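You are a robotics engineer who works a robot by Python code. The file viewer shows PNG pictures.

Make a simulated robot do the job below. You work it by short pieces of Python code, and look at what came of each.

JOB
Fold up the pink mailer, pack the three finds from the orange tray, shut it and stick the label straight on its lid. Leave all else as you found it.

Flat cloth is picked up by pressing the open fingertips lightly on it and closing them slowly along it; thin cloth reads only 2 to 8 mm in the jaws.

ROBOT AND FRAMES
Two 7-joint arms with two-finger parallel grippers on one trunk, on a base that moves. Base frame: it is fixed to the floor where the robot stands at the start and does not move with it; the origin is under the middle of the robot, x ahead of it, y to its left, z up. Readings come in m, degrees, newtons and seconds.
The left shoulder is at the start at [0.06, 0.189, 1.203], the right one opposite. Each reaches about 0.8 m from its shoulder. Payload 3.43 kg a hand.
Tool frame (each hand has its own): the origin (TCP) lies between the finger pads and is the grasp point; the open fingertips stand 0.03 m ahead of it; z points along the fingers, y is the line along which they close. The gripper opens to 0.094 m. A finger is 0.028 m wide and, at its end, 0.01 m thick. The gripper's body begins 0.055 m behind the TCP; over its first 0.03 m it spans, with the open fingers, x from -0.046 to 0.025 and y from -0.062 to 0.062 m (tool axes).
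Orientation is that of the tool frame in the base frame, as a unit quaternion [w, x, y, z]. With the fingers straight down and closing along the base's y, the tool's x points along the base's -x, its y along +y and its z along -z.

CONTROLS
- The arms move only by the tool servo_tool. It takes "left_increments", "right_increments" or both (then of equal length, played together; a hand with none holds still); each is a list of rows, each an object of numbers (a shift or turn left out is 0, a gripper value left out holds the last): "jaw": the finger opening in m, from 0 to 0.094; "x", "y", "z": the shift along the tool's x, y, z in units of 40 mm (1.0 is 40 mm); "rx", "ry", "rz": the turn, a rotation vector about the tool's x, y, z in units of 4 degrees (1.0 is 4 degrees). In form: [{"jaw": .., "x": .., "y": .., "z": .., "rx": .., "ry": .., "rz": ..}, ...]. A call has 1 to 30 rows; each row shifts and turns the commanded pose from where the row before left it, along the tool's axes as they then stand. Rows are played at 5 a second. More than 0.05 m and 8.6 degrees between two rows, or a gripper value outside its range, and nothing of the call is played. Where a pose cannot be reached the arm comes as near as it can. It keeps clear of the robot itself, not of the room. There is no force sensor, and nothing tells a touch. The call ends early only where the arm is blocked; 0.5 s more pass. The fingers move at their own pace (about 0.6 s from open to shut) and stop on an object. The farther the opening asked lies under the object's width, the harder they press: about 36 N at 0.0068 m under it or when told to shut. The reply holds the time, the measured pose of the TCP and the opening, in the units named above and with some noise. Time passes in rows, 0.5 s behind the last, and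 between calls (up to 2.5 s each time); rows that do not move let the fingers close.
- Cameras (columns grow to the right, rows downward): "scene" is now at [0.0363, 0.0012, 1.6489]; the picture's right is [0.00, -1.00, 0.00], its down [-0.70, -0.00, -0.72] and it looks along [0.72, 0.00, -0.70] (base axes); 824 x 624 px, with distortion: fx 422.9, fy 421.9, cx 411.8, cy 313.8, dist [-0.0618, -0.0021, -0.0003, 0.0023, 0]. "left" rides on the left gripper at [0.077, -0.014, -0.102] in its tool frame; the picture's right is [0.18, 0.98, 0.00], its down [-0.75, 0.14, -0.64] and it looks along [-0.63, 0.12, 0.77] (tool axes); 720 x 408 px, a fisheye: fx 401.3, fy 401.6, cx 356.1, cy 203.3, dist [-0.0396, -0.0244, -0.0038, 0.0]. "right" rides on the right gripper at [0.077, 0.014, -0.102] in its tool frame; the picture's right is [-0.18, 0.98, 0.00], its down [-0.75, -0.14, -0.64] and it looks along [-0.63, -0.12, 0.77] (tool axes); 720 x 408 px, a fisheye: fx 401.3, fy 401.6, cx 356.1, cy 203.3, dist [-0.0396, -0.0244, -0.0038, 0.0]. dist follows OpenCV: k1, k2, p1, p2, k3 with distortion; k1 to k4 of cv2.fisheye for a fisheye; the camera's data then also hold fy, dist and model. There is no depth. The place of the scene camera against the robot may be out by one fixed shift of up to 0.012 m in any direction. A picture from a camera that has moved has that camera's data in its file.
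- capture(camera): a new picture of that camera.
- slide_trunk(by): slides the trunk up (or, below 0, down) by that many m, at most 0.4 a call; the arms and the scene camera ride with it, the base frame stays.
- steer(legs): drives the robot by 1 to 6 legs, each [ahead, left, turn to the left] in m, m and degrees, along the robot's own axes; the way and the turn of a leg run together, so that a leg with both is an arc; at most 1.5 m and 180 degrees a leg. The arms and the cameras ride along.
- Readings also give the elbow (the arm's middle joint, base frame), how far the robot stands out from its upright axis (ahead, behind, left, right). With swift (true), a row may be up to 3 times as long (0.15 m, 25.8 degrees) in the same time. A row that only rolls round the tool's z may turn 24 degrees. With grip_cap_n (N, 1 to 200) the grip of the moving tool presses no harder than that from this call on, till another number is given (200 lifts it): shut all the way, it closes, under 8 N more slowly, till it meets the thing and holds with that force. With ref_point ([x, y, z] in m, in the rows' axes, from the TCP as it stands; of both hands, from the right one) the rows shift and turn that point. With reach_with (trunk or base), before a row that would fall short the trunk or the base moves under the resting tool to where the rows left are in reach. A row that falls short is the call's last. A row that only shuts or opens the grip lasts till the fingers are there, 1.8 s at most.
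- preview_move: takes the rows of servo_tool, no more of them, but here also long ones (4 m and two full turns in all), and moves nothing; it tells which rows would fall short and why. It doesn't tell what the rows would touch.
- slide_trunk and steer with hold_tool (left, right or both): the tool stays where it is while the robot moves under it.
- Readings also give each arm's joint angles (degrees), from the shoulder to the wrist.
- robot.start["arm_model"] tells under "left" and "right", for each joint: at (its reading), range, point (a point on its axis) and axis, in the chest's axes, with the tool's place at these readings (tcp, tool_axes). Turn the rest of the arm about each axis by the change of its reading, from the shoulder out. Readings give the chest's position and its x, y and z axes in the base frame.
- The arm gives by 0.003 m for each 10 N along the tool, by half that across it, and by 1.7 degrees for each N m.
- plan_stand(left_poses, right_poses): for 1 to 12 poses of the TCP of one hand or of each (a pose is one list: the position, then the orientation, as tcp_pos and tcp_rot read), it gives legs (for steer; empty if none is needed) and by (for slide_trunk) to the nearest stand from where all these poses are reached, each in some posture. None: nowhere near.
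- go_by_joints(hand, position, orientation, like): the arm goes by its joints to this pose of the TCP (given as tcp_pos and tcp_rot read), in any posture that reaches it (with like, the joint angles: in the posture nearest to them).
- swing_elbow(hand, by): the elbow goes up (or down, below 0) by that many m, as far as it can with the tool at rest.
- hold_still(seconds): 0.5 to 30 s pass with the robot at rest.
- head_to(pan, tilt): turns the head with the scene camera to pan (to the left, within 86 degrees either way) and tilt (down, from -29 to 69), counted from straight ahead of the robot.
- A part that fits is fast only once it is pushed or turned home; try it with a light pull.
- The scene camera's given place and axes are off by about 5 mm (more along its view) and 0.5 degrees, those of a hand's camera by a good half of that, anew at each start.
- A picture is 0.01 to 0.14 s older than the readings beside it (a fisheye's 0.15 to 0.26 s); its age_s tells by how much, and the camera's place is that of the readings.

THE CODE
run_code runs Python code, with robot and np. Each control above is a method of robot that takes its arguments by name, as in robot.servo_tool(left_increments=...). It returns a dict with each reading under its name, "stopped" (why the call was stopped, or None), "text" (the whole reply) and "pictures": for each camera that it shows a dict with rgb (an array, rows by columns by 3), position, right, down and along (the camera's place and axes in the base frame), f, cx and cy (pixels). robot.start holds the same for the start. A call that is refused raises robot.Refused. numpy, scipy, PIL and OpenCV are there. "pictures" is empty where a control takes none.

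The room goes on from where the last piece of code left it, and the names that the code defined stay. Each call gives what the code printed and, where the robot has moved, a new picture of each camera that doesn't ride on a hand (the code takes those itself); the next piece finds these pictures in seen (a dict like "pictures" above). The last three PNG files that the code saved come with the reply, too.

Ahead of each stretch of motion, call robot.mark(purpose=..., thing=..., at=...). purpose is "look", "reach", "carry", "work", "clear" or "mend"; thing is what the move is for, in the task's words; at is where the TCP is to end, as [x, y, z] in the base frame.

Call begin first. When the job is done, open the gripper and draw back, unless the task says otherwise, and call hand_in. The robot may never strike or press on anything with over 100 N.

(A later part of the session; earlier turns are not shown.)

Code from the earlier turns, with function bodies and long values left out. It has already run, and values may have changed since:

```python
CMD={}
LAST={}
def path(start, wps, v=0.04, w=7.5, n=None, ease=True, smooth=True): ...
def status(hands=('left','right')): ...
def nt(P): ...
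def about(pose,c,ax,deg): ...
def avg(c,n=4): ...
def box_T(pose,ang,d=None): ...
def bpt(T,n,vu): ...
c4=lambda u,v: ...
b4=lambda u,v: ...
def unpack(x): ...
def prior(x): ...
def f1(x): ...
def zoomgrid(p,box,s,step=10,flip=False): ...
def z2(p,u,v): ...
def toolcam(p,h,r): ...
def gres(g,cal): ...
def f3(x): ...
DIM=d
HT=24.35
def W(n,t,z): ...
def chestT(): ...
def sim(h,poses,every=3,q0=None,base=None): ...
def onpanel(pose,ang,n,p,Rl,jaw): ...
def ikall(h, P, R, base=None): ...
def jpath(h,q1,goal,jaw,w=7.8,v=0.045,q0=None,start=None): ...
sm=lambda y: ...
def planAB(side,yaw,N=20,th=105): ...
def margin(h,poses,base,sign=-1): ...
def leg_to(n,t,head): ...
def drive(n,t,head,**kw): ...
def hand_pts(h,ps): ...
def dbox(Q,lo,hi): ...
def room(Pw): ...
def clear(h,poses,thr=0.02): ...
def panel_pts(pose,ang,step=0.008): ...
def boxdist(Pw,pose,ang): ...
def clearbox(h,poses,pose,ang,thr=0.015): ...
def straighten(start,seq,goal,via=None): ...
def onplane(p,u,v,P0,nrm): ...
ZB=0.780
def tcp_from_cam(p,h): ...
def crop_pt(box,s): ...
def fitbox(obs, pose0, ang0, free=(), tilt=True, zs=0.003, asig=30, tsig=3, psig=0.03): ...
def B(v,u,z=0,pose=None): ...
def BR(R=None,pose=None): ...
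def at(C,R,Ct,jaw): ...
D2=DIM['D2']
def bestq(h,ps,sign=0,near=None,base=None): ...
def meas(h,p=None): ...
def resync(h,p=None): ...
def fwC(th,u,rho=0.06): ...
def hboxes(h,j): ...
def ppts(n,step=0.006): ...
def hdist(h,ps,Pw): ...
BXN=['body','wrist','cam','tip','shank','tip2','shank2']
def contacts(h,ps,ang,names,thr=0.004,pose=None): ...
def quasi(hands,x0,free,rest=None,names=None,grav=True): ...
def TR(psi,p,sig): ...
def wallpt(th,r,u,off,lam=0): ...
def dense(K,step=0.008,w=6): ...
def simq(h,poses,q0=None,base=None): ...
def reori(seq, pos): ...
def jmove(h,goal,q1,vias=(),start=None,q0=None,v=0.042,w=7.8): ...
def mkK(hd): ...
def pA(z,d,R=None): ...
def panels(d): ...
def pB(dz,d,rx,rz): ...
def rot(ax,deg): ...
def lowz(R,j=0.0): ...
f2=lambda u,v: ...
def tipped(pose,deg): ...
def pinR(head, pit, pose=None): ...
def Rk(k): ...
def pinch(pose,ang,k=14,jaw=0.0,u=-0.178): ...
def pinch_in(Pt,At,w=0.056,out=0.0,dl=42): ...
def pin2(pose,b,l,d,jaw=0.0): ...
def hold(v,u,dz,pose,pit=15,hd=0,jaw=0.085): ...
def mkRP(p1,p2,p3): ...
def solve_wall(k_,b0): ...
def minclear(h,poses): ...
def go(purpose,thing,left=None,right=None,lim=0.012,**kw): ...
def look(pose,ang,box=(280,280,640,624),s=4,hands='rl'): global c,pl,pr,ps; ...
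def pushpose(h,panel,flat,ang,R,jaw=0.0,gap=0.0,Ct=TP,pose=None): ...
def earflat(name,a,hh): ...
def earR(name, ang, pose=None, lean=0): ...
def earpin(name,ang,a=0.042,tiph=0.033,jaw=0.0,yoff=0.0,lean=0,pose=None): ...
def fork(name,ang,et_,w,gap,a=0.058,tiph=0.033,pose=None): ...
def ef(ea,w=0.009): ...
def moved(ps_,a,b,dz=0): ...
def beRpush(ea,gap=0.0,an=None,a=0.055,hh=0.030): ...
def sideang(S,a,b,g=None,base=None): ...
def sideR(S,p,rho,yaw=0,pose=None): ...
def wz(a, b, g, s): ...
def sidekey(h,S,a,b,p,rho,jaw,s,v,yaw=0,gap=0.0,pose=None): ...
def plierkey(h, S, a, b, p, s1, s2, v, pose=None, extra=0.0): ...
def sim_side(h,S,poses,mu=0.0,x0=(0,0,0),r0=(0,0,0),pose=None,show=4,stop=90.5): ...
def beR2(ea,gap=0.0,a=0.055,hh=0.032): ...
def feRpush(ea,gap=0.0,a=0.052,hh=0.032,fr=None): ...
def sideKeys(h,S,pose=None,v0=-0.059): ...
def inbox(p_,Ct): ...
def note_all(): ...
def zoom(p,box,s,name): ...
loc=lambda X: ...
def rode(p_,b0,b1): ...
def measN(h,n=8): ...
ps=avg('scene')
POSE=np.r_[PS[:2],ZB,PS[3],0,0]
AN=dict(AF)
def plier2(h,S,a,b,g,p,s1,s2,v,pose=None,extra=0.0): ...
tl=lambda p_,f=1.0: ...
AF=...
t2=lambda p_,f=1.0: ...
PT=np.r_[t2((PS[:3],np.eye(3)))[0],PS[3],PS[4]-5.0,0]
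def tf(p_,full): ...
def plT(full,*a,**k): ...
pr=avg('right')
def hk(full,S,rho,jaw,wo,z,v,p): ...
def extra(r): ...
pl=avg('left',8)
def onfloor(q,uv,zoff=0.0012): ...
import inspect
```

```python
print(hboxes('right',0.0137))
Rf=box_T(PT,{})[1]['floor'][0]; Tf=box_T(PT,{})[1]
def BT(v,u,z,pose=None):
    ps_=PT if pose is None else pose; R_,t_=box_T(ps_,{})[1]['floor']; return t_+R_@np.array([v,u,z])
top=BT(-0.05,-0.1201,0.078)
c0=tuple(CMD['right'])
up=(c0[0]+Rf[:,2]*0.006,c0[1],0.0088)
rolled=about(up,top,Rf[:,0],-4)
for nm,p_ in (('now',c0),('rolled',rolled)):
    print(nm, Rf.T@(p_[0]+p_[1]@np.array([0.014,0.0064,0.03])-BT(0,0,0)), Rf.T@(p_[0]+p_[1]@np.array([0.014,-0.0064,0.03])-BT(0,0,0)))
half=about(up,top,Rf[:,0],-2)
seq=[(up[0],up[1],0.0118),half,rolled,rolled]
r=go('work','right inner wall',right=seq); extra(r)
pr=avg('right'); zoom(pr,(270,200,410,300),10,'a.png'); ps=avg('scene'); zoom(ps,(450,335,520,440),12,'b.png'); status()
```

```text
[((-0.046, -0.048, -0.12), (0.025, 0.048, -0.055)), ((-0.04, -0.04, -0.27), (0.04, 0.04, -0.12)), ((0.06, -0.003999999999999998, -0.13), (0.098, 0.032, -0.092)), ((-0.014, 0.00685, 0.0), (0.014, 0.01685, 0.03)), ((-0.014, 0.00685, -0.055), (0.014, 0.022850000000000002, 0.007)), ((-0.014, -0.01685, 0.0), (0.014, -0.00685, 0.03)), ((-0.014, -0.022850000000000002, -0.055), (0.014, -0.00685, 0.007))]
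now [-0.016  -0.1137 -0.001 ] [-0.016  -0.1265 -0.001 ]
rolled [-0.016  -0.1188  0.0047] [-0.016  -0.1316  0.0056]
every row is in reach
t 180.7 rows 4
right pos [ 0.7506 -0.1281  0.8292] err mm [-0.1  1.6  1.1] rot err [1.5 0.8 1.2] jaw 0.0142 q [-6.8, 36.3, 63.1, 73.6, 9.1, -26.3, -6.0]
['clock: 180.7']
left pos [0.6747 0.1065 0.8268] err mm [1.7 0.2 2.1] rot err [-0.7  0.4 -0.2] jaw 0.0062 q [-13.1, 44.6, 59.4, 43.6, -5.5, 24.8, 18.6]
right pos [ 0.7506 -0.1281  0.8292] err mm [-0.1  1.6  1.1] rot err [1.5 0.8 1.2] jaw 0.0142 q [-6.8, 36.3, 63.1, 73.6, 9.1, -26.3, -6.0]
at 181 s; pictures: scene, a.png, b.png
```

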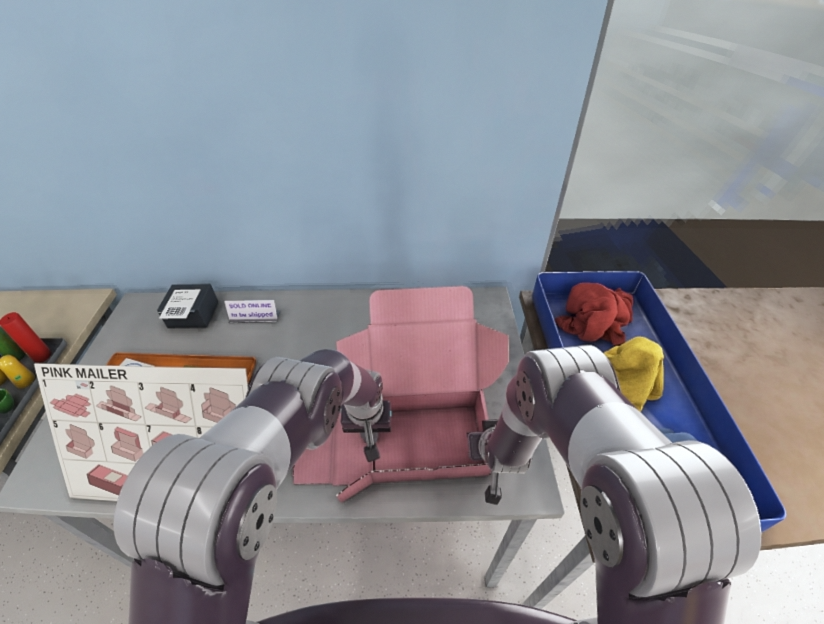

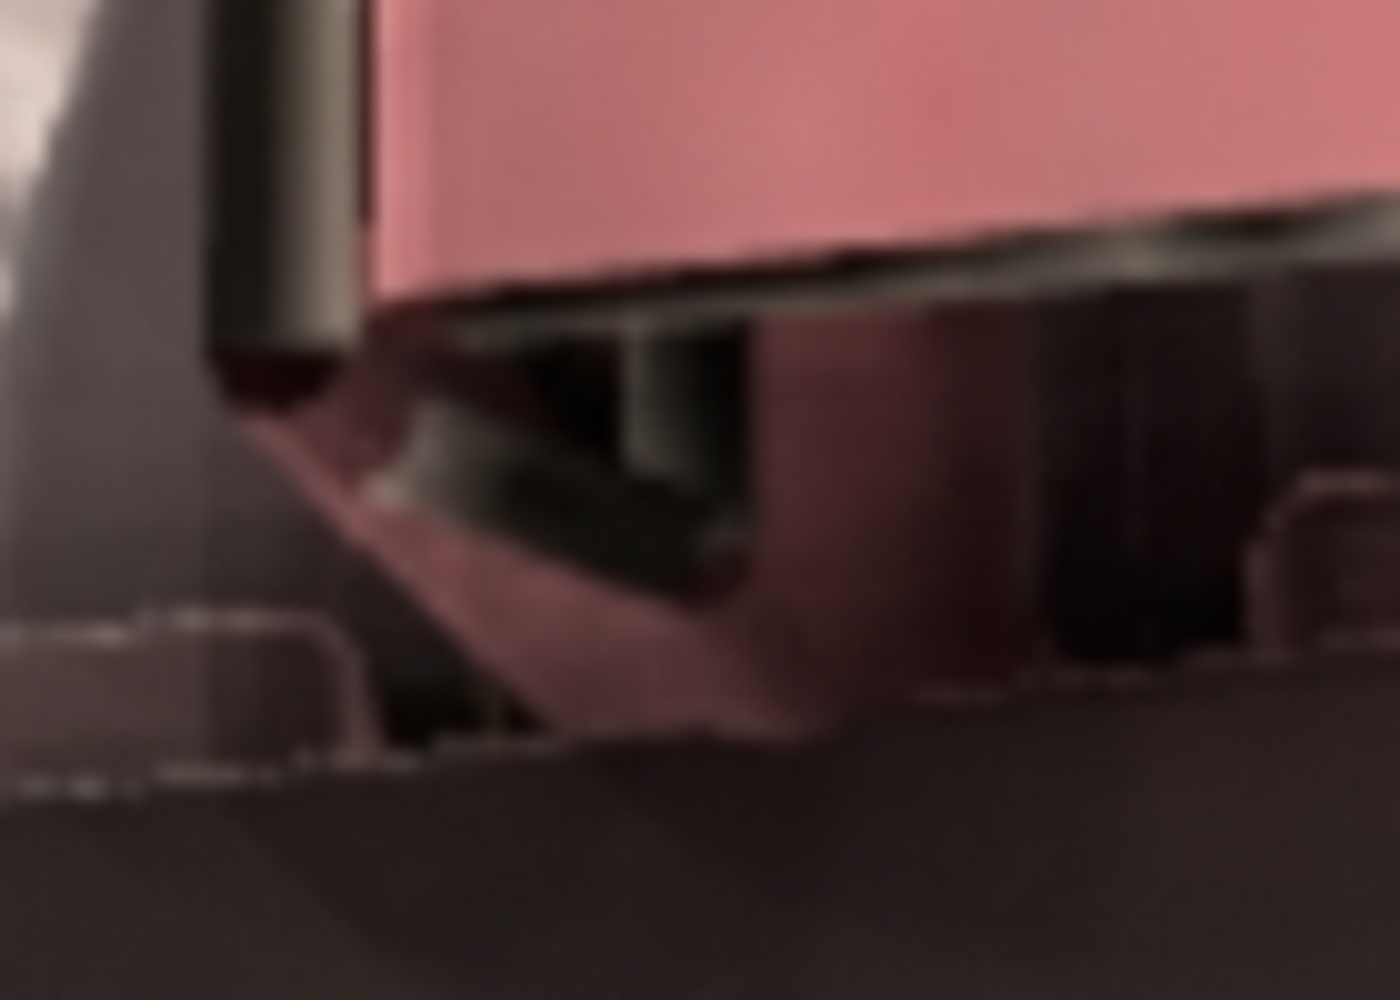

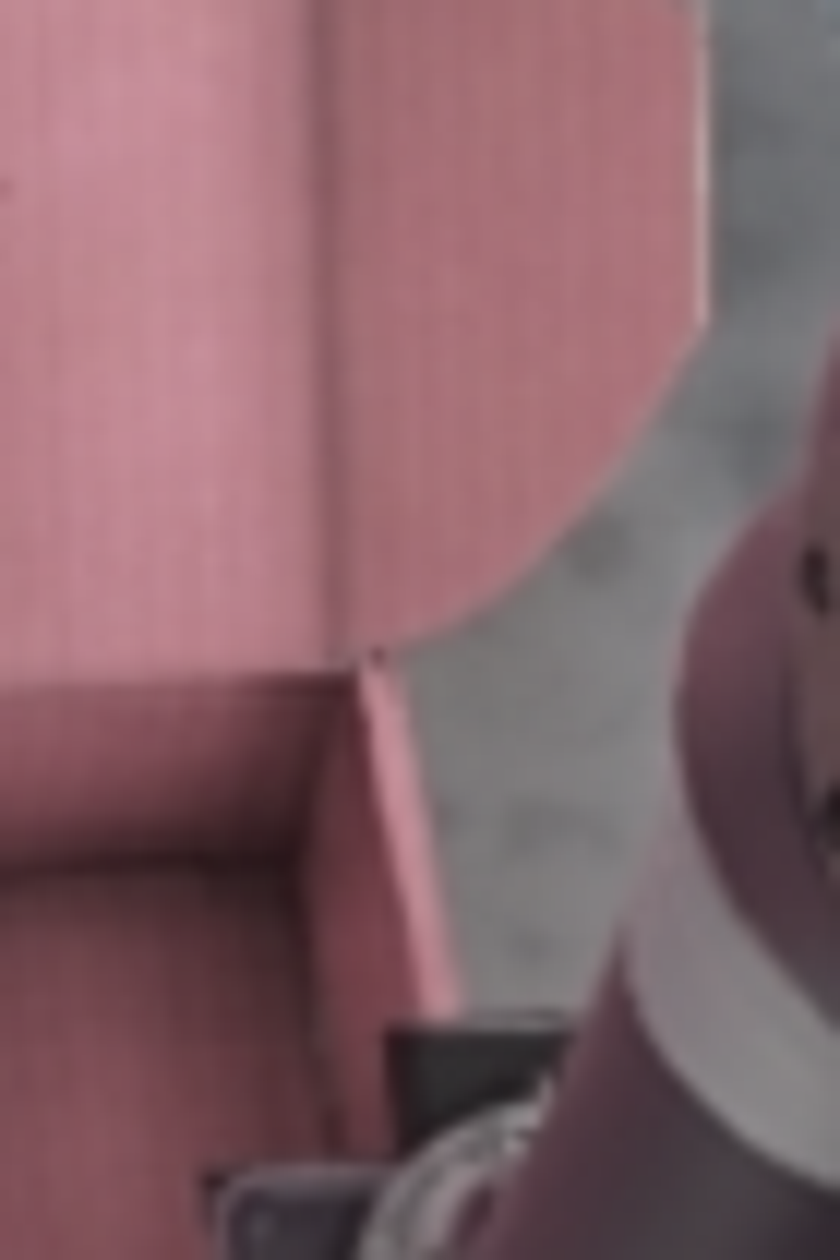

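```python
m=meas('right',pr)
def inb(p_,pt): return Rf.T@(p_[0]+p_[1]@np.array(pt)-BT(0,0,0))
print('meas inner tip',inb(m,(0.014,0.0071,0.03)),'top centre',inb(m,(0.025,0,-0.055)))
k1=about((up[0],up[1],0.0170),top,Rf[:,0],-5.0)
k2=(k1[0]-Rf[:,2]*0.003,k1[1],0.017); k3=(k1[0]-Rf[:,2]*0.006,k1[1],0.017)
print('cmd inner tip',inb(k3,(0.014,0.0085,0.03)),'top centre',inb(k3,(0.025,0,-0.055)))
r=go('work','right inner wall',right=[k1,k2,k3,k3]); extra(r)
pr=avg('right'); zoom(pr,(270,200,410,300),10,'a.png'); ps=avg('scene'); zoom(ps,(450,335,520,440),12,'b.png'); status()
m=meas('right',pr);print('meas inner tip',inb(m,(0.014,0.0085,0.03)),'top centre',inb(m,(0.025,0,-0.055)))
```

```text
meas inner tip [-0.0153 -0.1138  0.0059] top centre [-0.0609 -0.1192  0.0786]
cmd inner tip [-0.016  -0.118  -0.0015] top centre [-0.0619 -0.1202  0.0714]
every row is in reach
t 181.5 rows 4
right pos [ 0.7517 -0.1286  0.8266] err mm [-0.   1.3  4.4] rot err [-0.1  0.9  0.6] jaw 0.0178 q [-8.2, 38.1, 61.2, 73.5, 16.6, -25.8, -12.4]
['clock: 181.5']
left pos [0.672  0.1051 0.8251] err mm [-1.  -1.2  0.4] rot err [-0.8  0.6 -0. ] jaw 0.0062 q [-13.0, 45.0, 59.1, 43.4, -5.4, 25.2, 18.4]
right pos [ 0.7517 -0.1286  0.8266] err mm [-0.   1.3  4.4] rot err [-0.1  0.9  0.6] jaw 0.0178 q [-8.2, 38.1, 61.2, 73.5, 16.6, -25.8, -12.4]
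meas inner tip [-0.0162 -0.1152  0.0039] top centre [-0.061  -0.1184  0.0774]
at 182 s; pictures: scene, a.png, b.png
```

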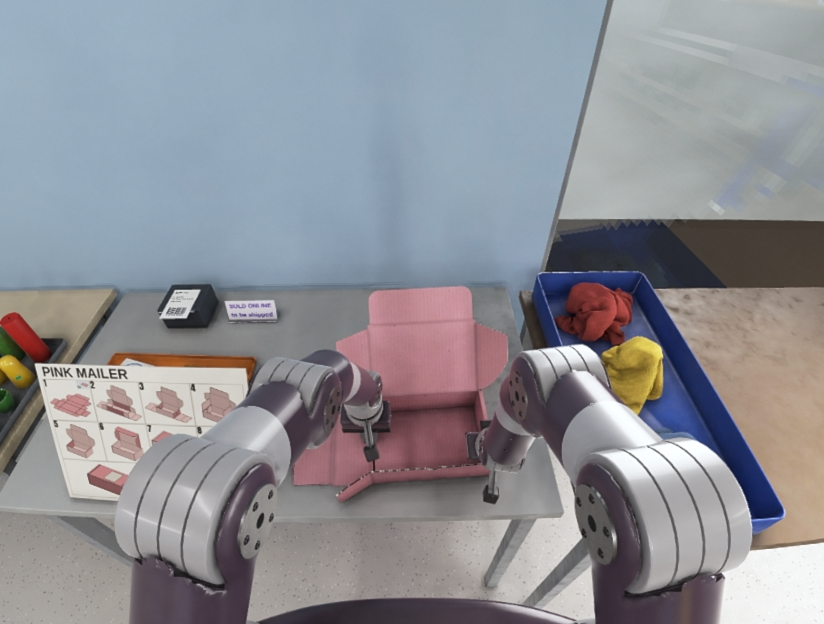

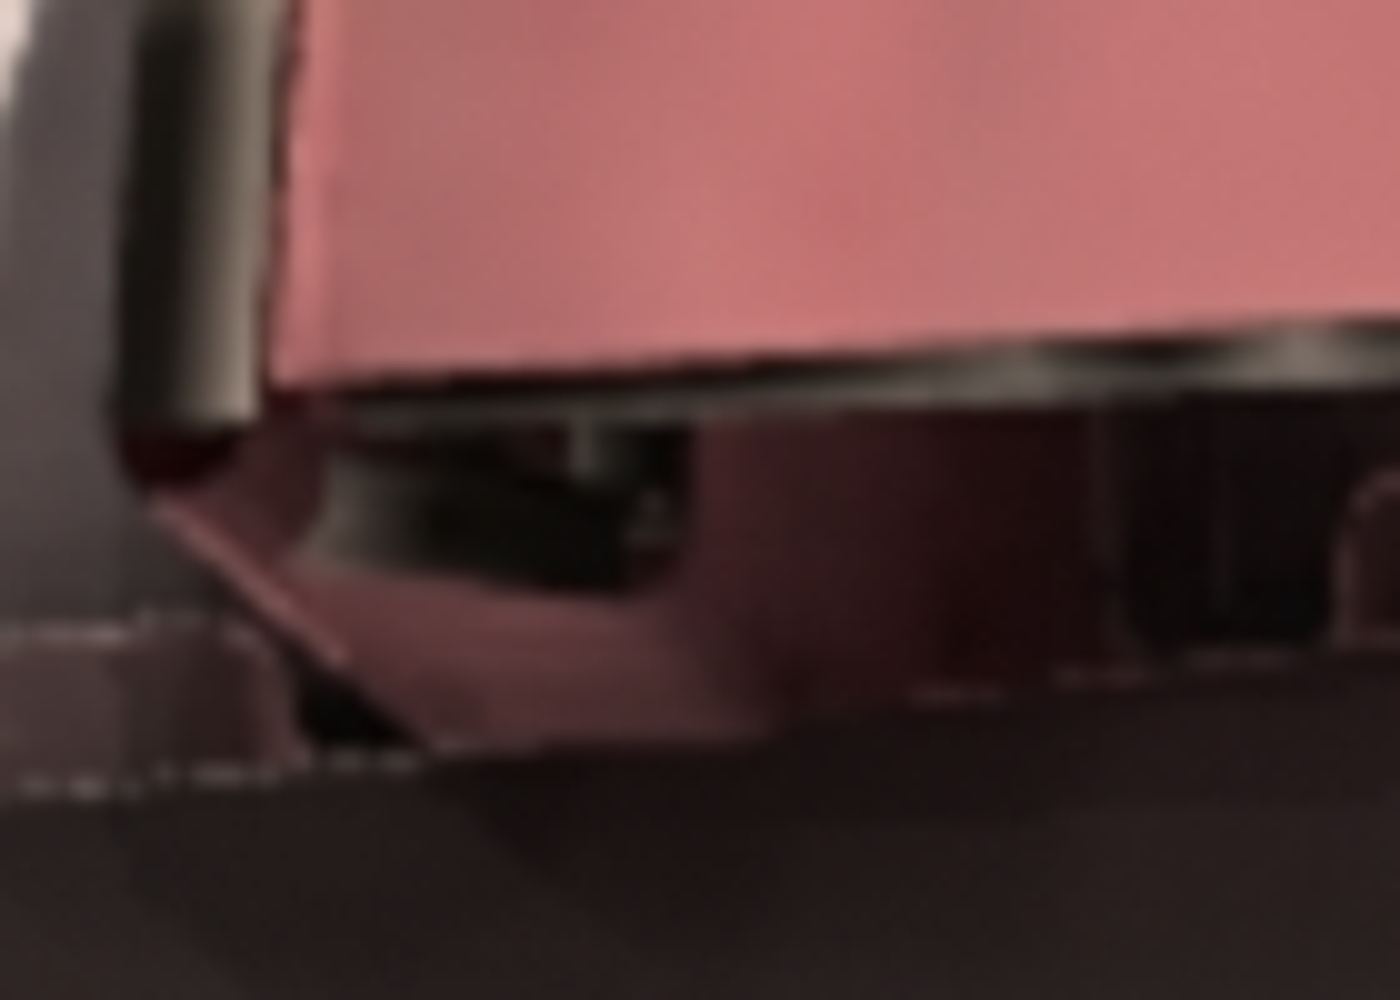

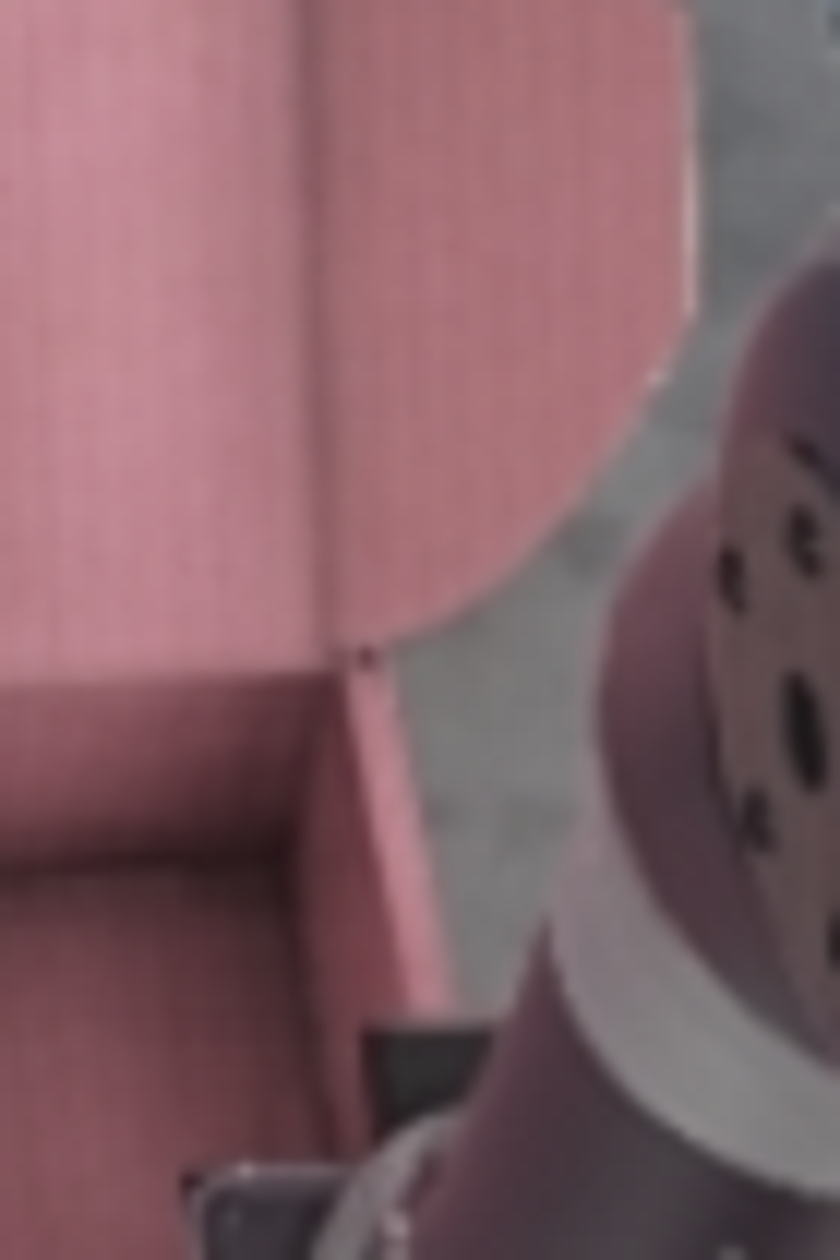

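```python
k4=(k1[0]-Rf[:,2]*0.0092,k1[1],0.017)
r=go('work','right inner wall',right=[k4,k4]); extra(r)
pr=avg('right'); zoom(pr,(270,200,410,300),10,'a.png')
k5=(k1[0]+Rf[:,2]*0.000,k1[1],0.017)
k6=(up[0]+Rf[:,2]*0.005+Rf[:,1]*0.001,up[1],0.021)
r=go('work','right inner wall',right=[k5,k6,k6]); extra(r)
pr=avg('right'); zoom(pr,(270,180,410,280),10,'c.png'); ps=avg('scene'); zoom(ps,(450,335,520,440),12,'b.png'); status()
m=meas('right',pr);print('meas inner tip',inb(m,(0.014,0.0105,0.03)),'top centre',inb(m,(0.025,0,-0.055)))
```

```text
every row is in reach
t 182.0 rows 2
right pos [ 0.7508 -0.1287  0.8261] err mm [-1.3  1.   7. ] rot err [-0.2  1.   0.7] jaw 0.0179 q [-8.1, 38.5, 61.0, 73.2, 16.3, -25.4, -12.4]
['clock: 182.0']
every row is in reach
t 183.8 rows 3
right pos [ 0.7491 -0.1283  0.8311] err mm [ 0.7 -1.7 -1.9] rot err [-0.1 -0.1 -0.2] jaw 0.0206 q [-6.3, 33.7, 65.9, 72.2, 5.8, -25.4, -1.9]
['clock: 183.8']
left pos [0.6735 0.1065 0.8261] err mm [0.5 0.2 1.4] rot err [-0.5  0.2 -0.1] jaw 0.0062 q [-13.1, 43.4, 59.6, 44.8, -5.6, 24.5, 18.7]
right pos [ 0.7491 -0.1283  0.8311] err mm [ 0.7 -1.7 -1.9] rot err [-0.1 -0.1 -0.2] jaw 0.0206 q [-6.3, 33.7, 65.9, 72.2, 5.8, -25.4, -1.9]
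meas inner tip [-0.0156 -0.1098  0.0065] top centre [-0.0616 -0.1202  0.0788]
at 184 s; pictures: scene, a.png, c.png, b.png
```

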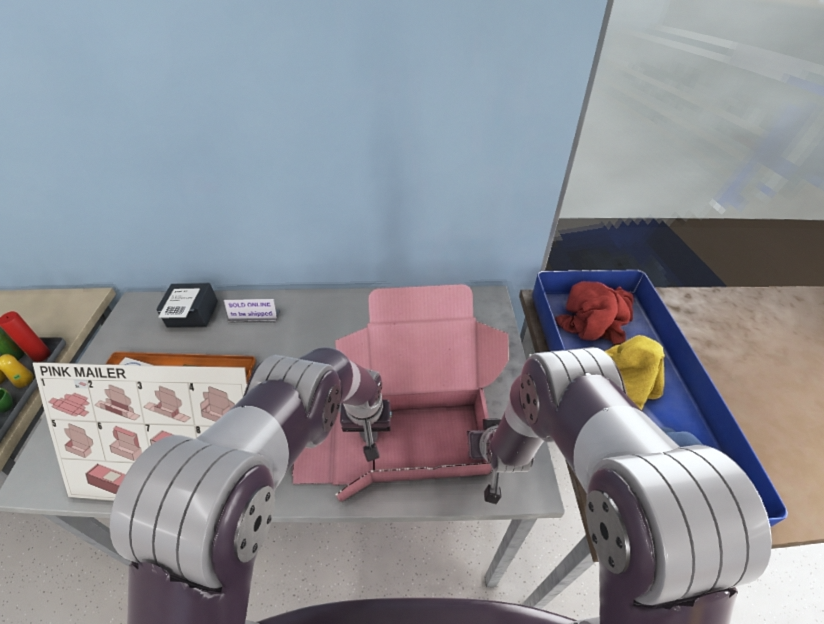

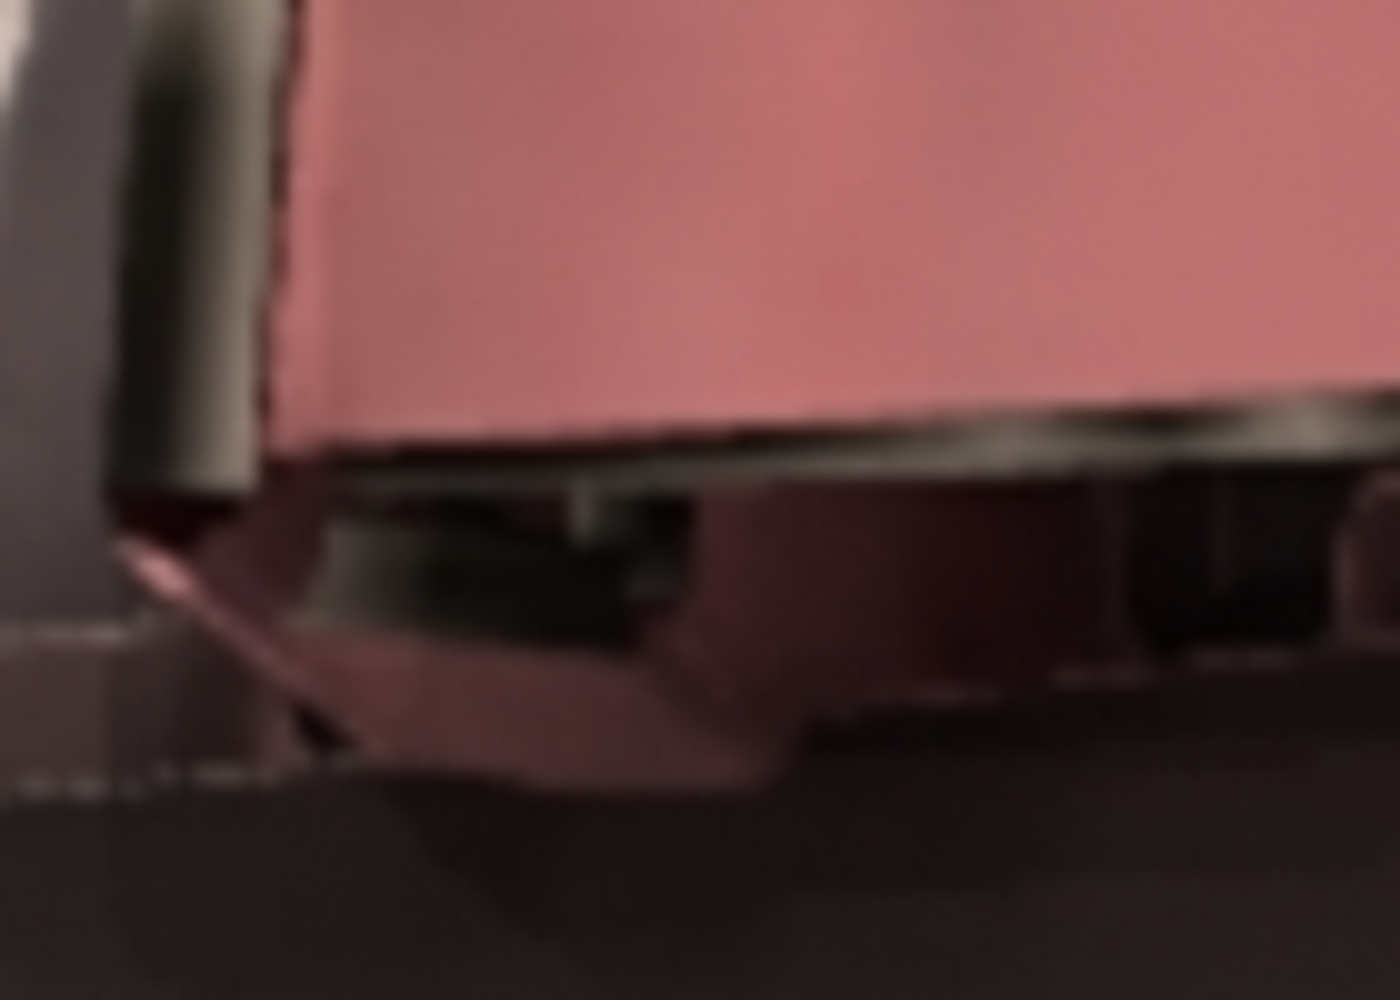

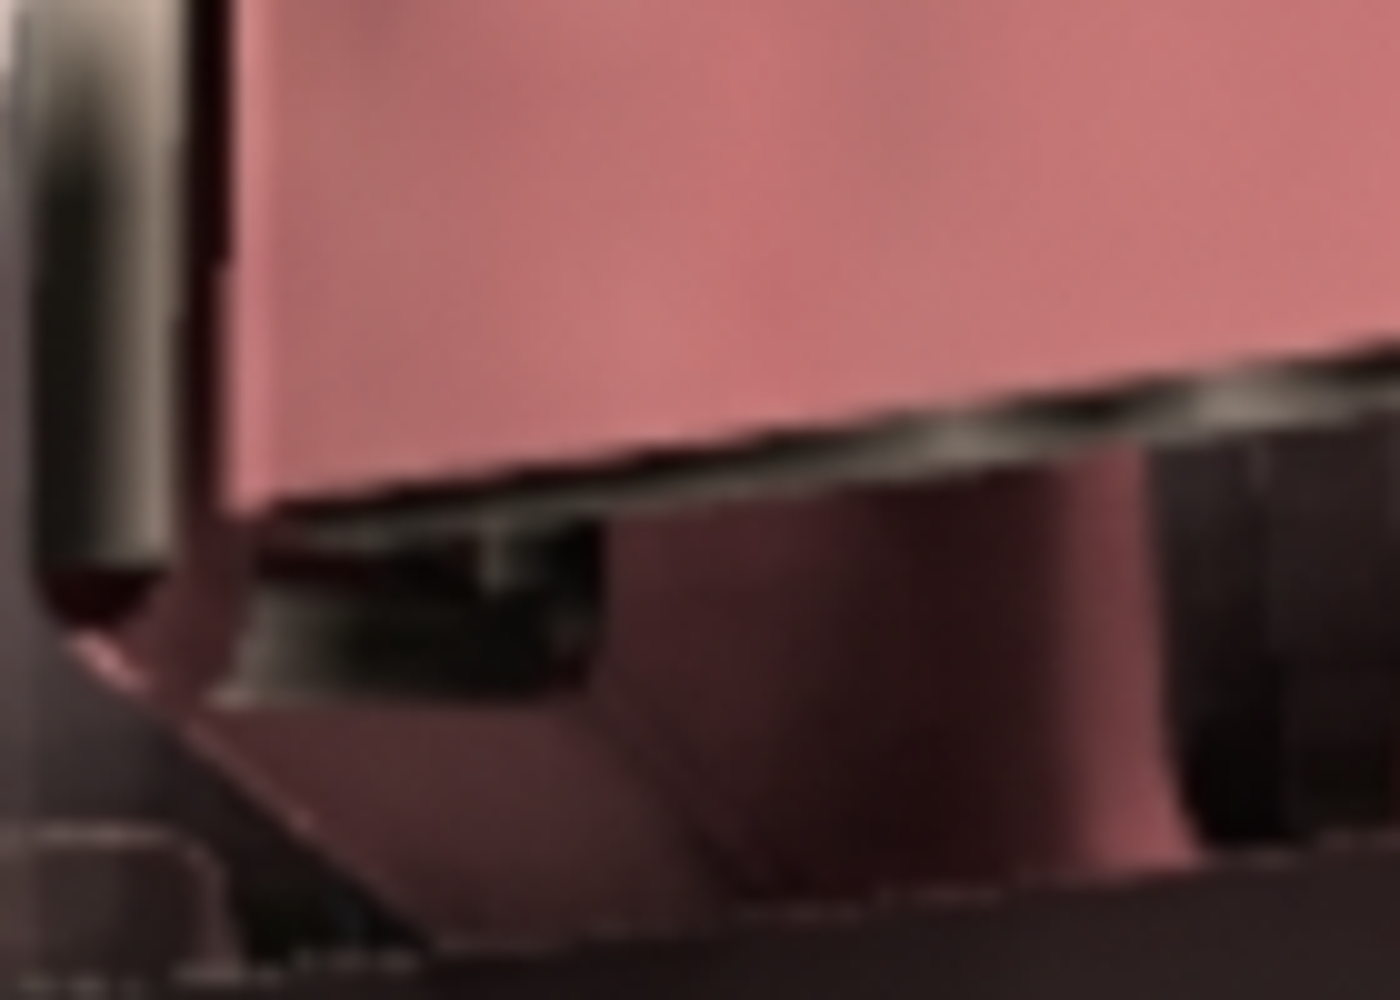

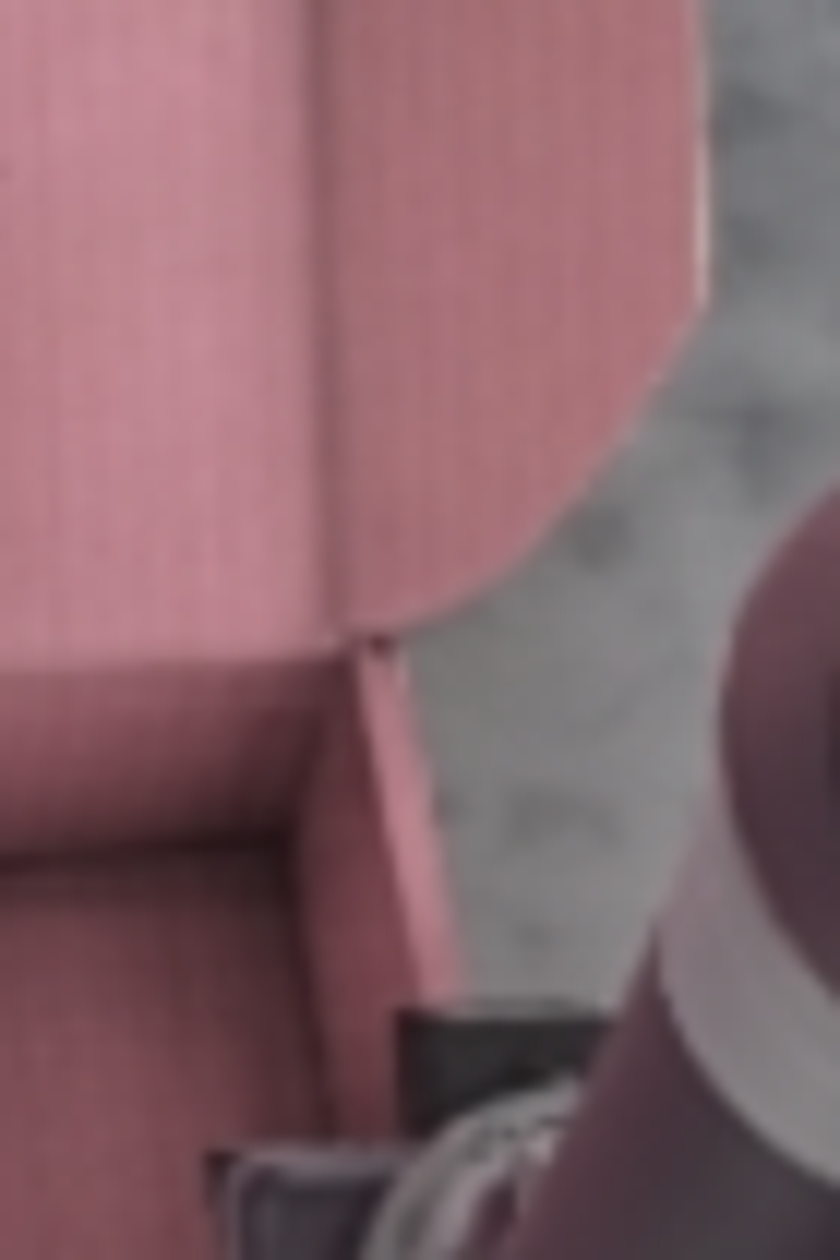

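```python
AN=dict(front=88,back=89,feR=90,beR=90,outR=89.5,topR=83,inR=97,feL=-33,beL=78,lid=-48,dustR=30,dustL=0,tuck=0,outL=0,topL=0,inL=0)
for tc in (-0.37,-0.40,-0.42):
    PN=np.r_[W(0.655,tc,ZB),HT,0,0]; POSE=PN.copy()
    KS,DS=sideKeys('left','L',v0=-0.063)
    K=KS[:4]+[sidekey('left','L',*x) for x in [(59,5,46,30,0.034,0.018,-0.069,8),(68,10,39,40,0.044,0.027,-0.057,10),(76,16,35,45,0.062,0.036,-0.044,8),(88,20,33,46,0.08,0.043,-0.034,4),(90,29,31,47,0.087,0.046,-0.025,0)]]+[plier2('left','L',90,18,89,30,0.040,0.036,-0.024),plier2('left','L',90,25,124,28,0.046,0.045,-0.024),hk(PN,'L',0,0.017,0.126,0.002,-0.016,25)]
    print(tc,[round(minclear('left',[k_]).get(('stand','body'),9),3) for k_ in K],{k:round(v,3) for k,v in minclear('left',K).items() if v<0.03})
    Q,wst=simq('left',dense([tuple(CMD['left'])]+K,step=0.03,w=10)); print(wst,np.round(Q.min(0)),np.round(Q.max(0)))
print([np.round(nt(k_[0]),3) for k_ in K])
```

```text
-0.37 [9, 9, 9, 9, 9, 9, 9, 9, 9, 9, 9, 9] {('table', 'finger'): -0.01, ('table', 'body'): -0.009}
35.04081133389669 [ -26.    1.   71.   19. -156.  -53.   37.] [  6.  51.  92.  68. -23.  52. 169.]
-0.4 [9, 9, 9, 9, 9, 9, 9, 9, 9, 9, 9, 9] {('table', 'finger'): -0.01, ('table', 'body'): -0.009}
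33.22311216984795 [ -31.    2.   71.   13. -148.  -52.   37.] [ -1.  52.  92.  65. -23.  52. 169.]
-0.42 [9, 9, 9, 9, 9, 9, 9, 9, 9, 9, 9, 9] {('table', 'finger'): -0.01, ('table', 'body'): -0.009}
31.97532621540658 [ -35.    3.   71.   11. -143.  -52.   38.] [ -5.  53.  92.  64. -23.  52. 169.]
[array([ 0.564, -0.184,  0.77 ]), array([ 0.571, -0.176,  0.799]), array([ 0.585, -0.167,  0.835]), array([ 0.597, -0.183,  0.879]), array([ 0.568, -0.208,  0.876]), array([ 0.584, -0.219,  0.887]), array([ 0.599, -0.238,  0.893]), array([ 0.608, -0.266,  0.891]), array([ 0.615, -0.285,  0.879]), array([ 0.628, -0.296,  0.866]), array([ 0.629, -0.296,  0.851]), array([ 0.639, -0.302,  0.815])]
at 184 s; pictures: none, as the robot has not moved
```

```python
def boxX(pose):
    R_,t_=box_T(pose,{})[1]['floor']; return R_,t_
def rel(p_,pose):
    R_,t_=boxX(pose); return (R_.T@(np.array(p_[0])-t_),R_.T@p_[1],p_[2])
def ab(p_,pose):
    R_,t_=boxX(pose); return (t_+R_@np.array(p_[0]),R_@p_[1],p_[2])
# present box pose: front crease on the table, tilt 7.6
fcen=bpt(box_T(PT,{})[1],'floor',[-D2,0,0])[0]; print('front crease z',fcen[2])
P1=PT.copy(); P1[4]=-7.7; P1[:3]=np.r_[fcen[:2],ZB]+boxX(P1)[0]@np.array([D2,0,0]); print(P1,nt(P1[:3]))
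GR=rel((CMD['right'][0],CMD['right'][1],0.006),P1); GL=rel(CMD['left'],P1); print(GR[0],GL[0])
PN=np.r_[W(0.655,-0.375,ZB),HT,0,0]
def mixp(a,b,f,lift=0.0): x=np.array(a)*(1-f)+np.array(b)*f; x[2]+=lift; return x
r=go('reach','right wall of the pink mailer',right=[(CMD['right'][0],CMD['right'][1],0.006)]*2)
sr=[];sl=[]
for f,lf,dz,j in [(0,0,0,0.016),(0,0,0.012,0.018),(0.03,0.002,0.04,0.02),(0.15,0.005,0.068,0.022),(0.38,0.007,0.088,0.022),(0.65,0.006,0.098,0.012),(0.88,0.004,0.10,0.004),(1,0.0,0.10,0.0)]:
    X=mixp(P1,PN,f,lf); sr.append(ab(GR,X)); sl.append(ab((GL[0]+[0,0.006*min(1,dz/0.06),dz],GL[1],j),X))
print([np.round(nt(p_[0]),3) for p_ in sl])
r=go('carry','pink mailer',left=sl,right=sr)
POSE=PN.copy()
look(POSE,AN,box=(290,250,650,594))
```

```text
front crease z 0.7812091323073557
[ 0.7155 -0.01    0.7907 26.2324 -7.7     0.    ] [ 0.6478 -0.3041  0.7907]
[-0.0162 -0.1191  0.0449] [0.0176 0.1231 0.032 ]
every row is in reach
t 184.6 rows 2
right pos [ 0.7486 -0.1283  0.8309] err mm [ 0.2 -1.7 -2.1] rot err [-0.1  0.   0.4] jaw 0.0133 q [-6.1, 33.7, 66.0, 72.2, 4.5, -25.2, -1.3]
[array([ 0.657, -0.181,  0.825]), array([ 0.655, -0.179,  0.837]), array([ 0.652, -0.179,  0.866]), array([ 0.651, -0.185,  0.895]), array([ 0.655, -0.202,  0.915]), array([ 0.662, -0.221,  0.92 ]), array([ 0.669, -0.237,  0.918]), array([ 0.673, -0.246,  0.912])]
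every row is in reach
t 187.5 rows 8
left pos [0.7152 0.0529 0.9147] err mm [ 1.  -0.4  2.7] rot err [-0.8 -0.5 -0.2] jaw 0.0003 q [-19.1, 42.0, 47.4, 43.5, -0.3, 46.1, 18.0]
right pos [ 0.7871 -0.1868  0.8232] err mm [ 1.4 -0.  -1.7] rot err [ 0.2  0.  -0. ] jaw 0.0131 q [5.3, 38.3, 59.0, 69.7, -11.7, -12.8, 6.4]
at 188 s; pictures: scene, s.png, r.png, l.png
```

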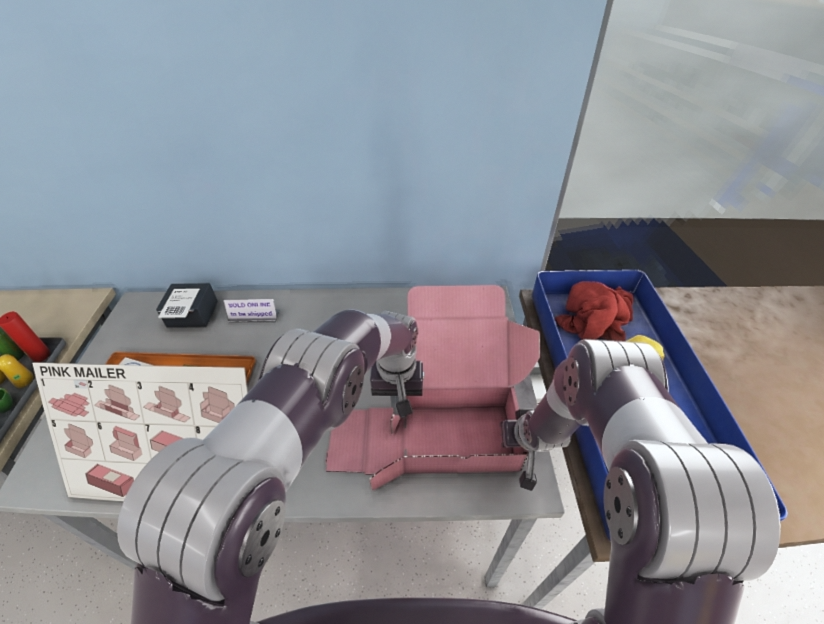

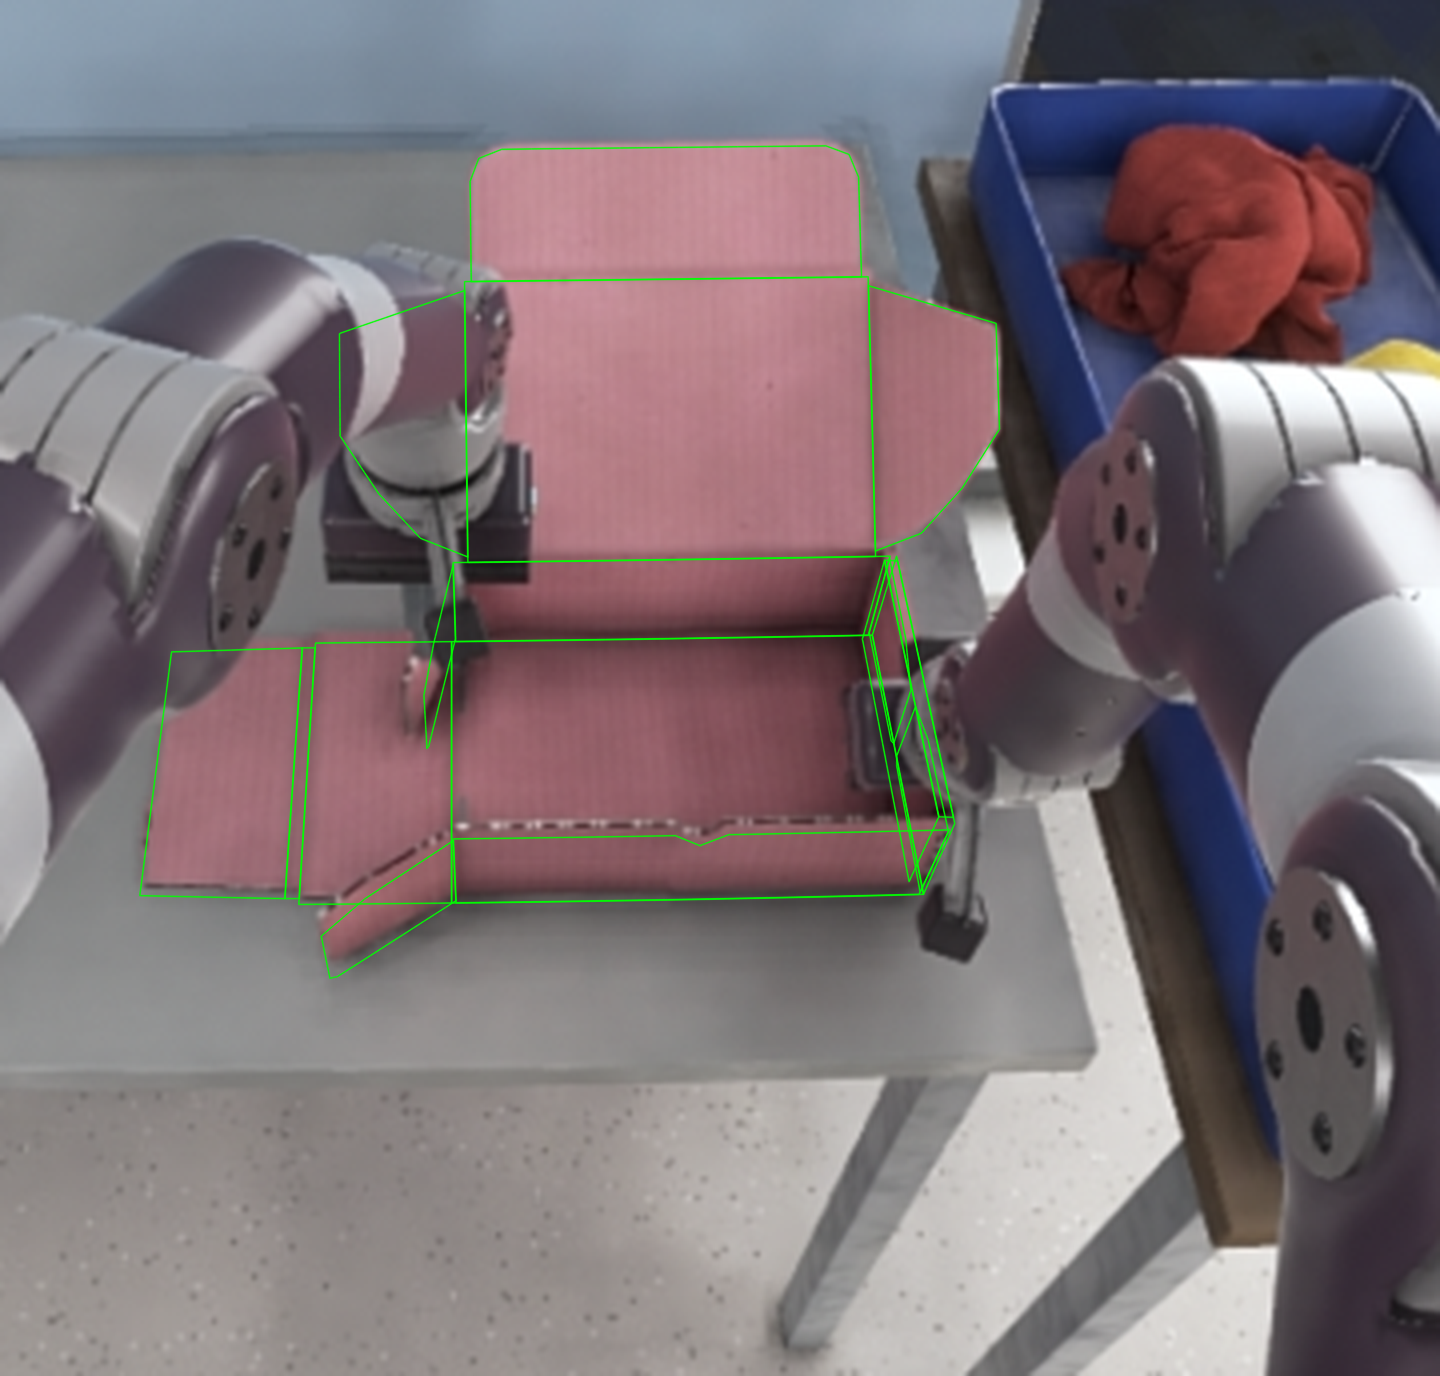

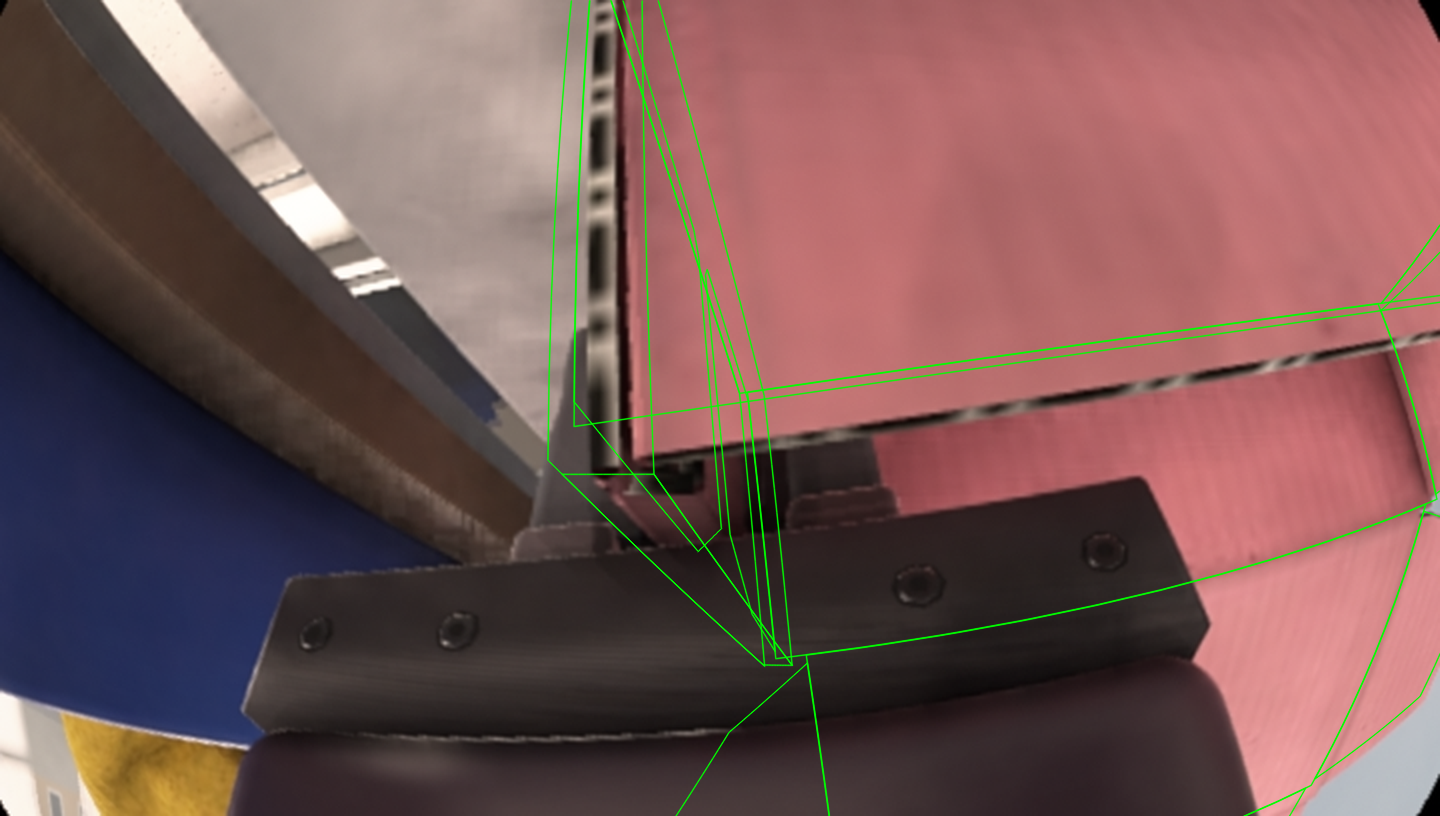

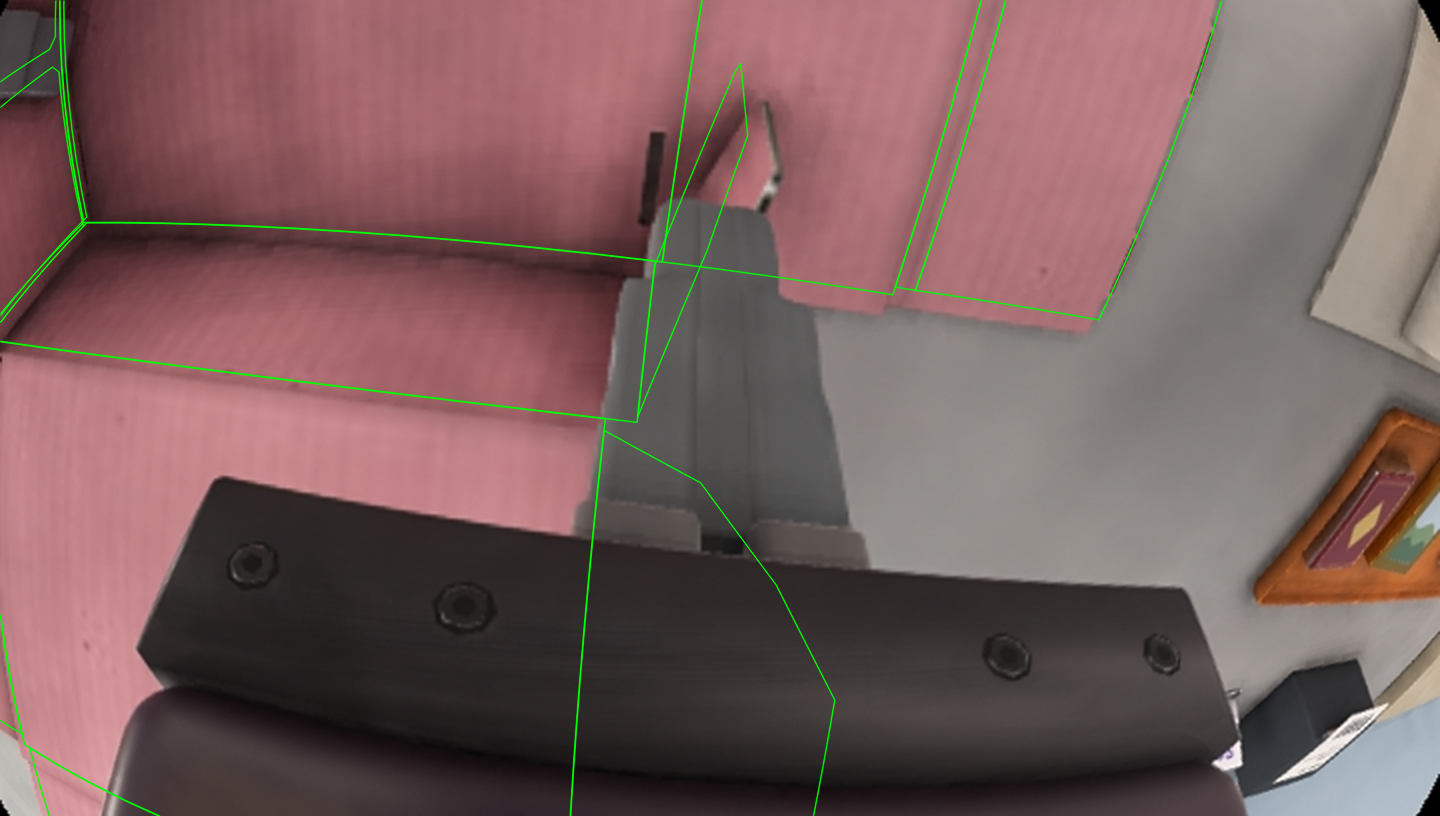

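```python
P_=panels(DIM)
for n in ('beL','feL','inL','outL','front','back','lid','tuck'): print(n,np.round(P_[n][3],4).tolist())
zoom(pl,(0,0,120,160),8,'a.png'); zoom(ps,(320,395,440,495),11,'b.png'); zoom(pl,(300,30,420,130),10,'c.png')
```

```text
beL [[0.0826, 0.1211], [0.0826, 0.1927], [0.0866, 0.1967], [0.1414, 0.1967], [0.1524, 0.1717], [0.1554, 0.1211]]
feL [[-0.0826, 0.1211], [-0.0826, 0.1927], [-0.0866, 0.1967], [-0.1421, 0.1967], [-0.1531, 0.1717], [-0.1561, 0.1211]]
inL [[-0.0763, 0.2106], [-0.0743, 0.287], [0.0743, 0.287], [0.0763, 0.2106]]
outL [[-0.0796, 0.1234], [-0.0796, 0.2031], [0.0796, 0.2031], [0.0796, 0.1234]]
front [[-0.0796, 0.1211], [-0.1581, 0.1211], [-0.1581, 0.013], [-0.1461, 0.0], [-0.1581, -0.013], [-0.1581, -0.1211], [-0.0796, -0.1211]]
back [[0.0796, 0.1211], [0.1574, 0.1211], [0.1574, -0.1211], [0.0796, -0.1211]]
lid [[0.1574, 0.113], [0.3132, 0.113], [0.3132, -0.113], [0.1574, -0.113]]
tuck [[0.3132, 0.1092], [0.3695, 0.1092], [0.3825, 0.1042], [0.3875, 0.0912], [0.3875, -0.0912], [0.3825, -0.1042], [0.3695, -0.1092], [0.3132, -0.1092]]
at 188 s; pictures: a.png, b.png, c.png
```

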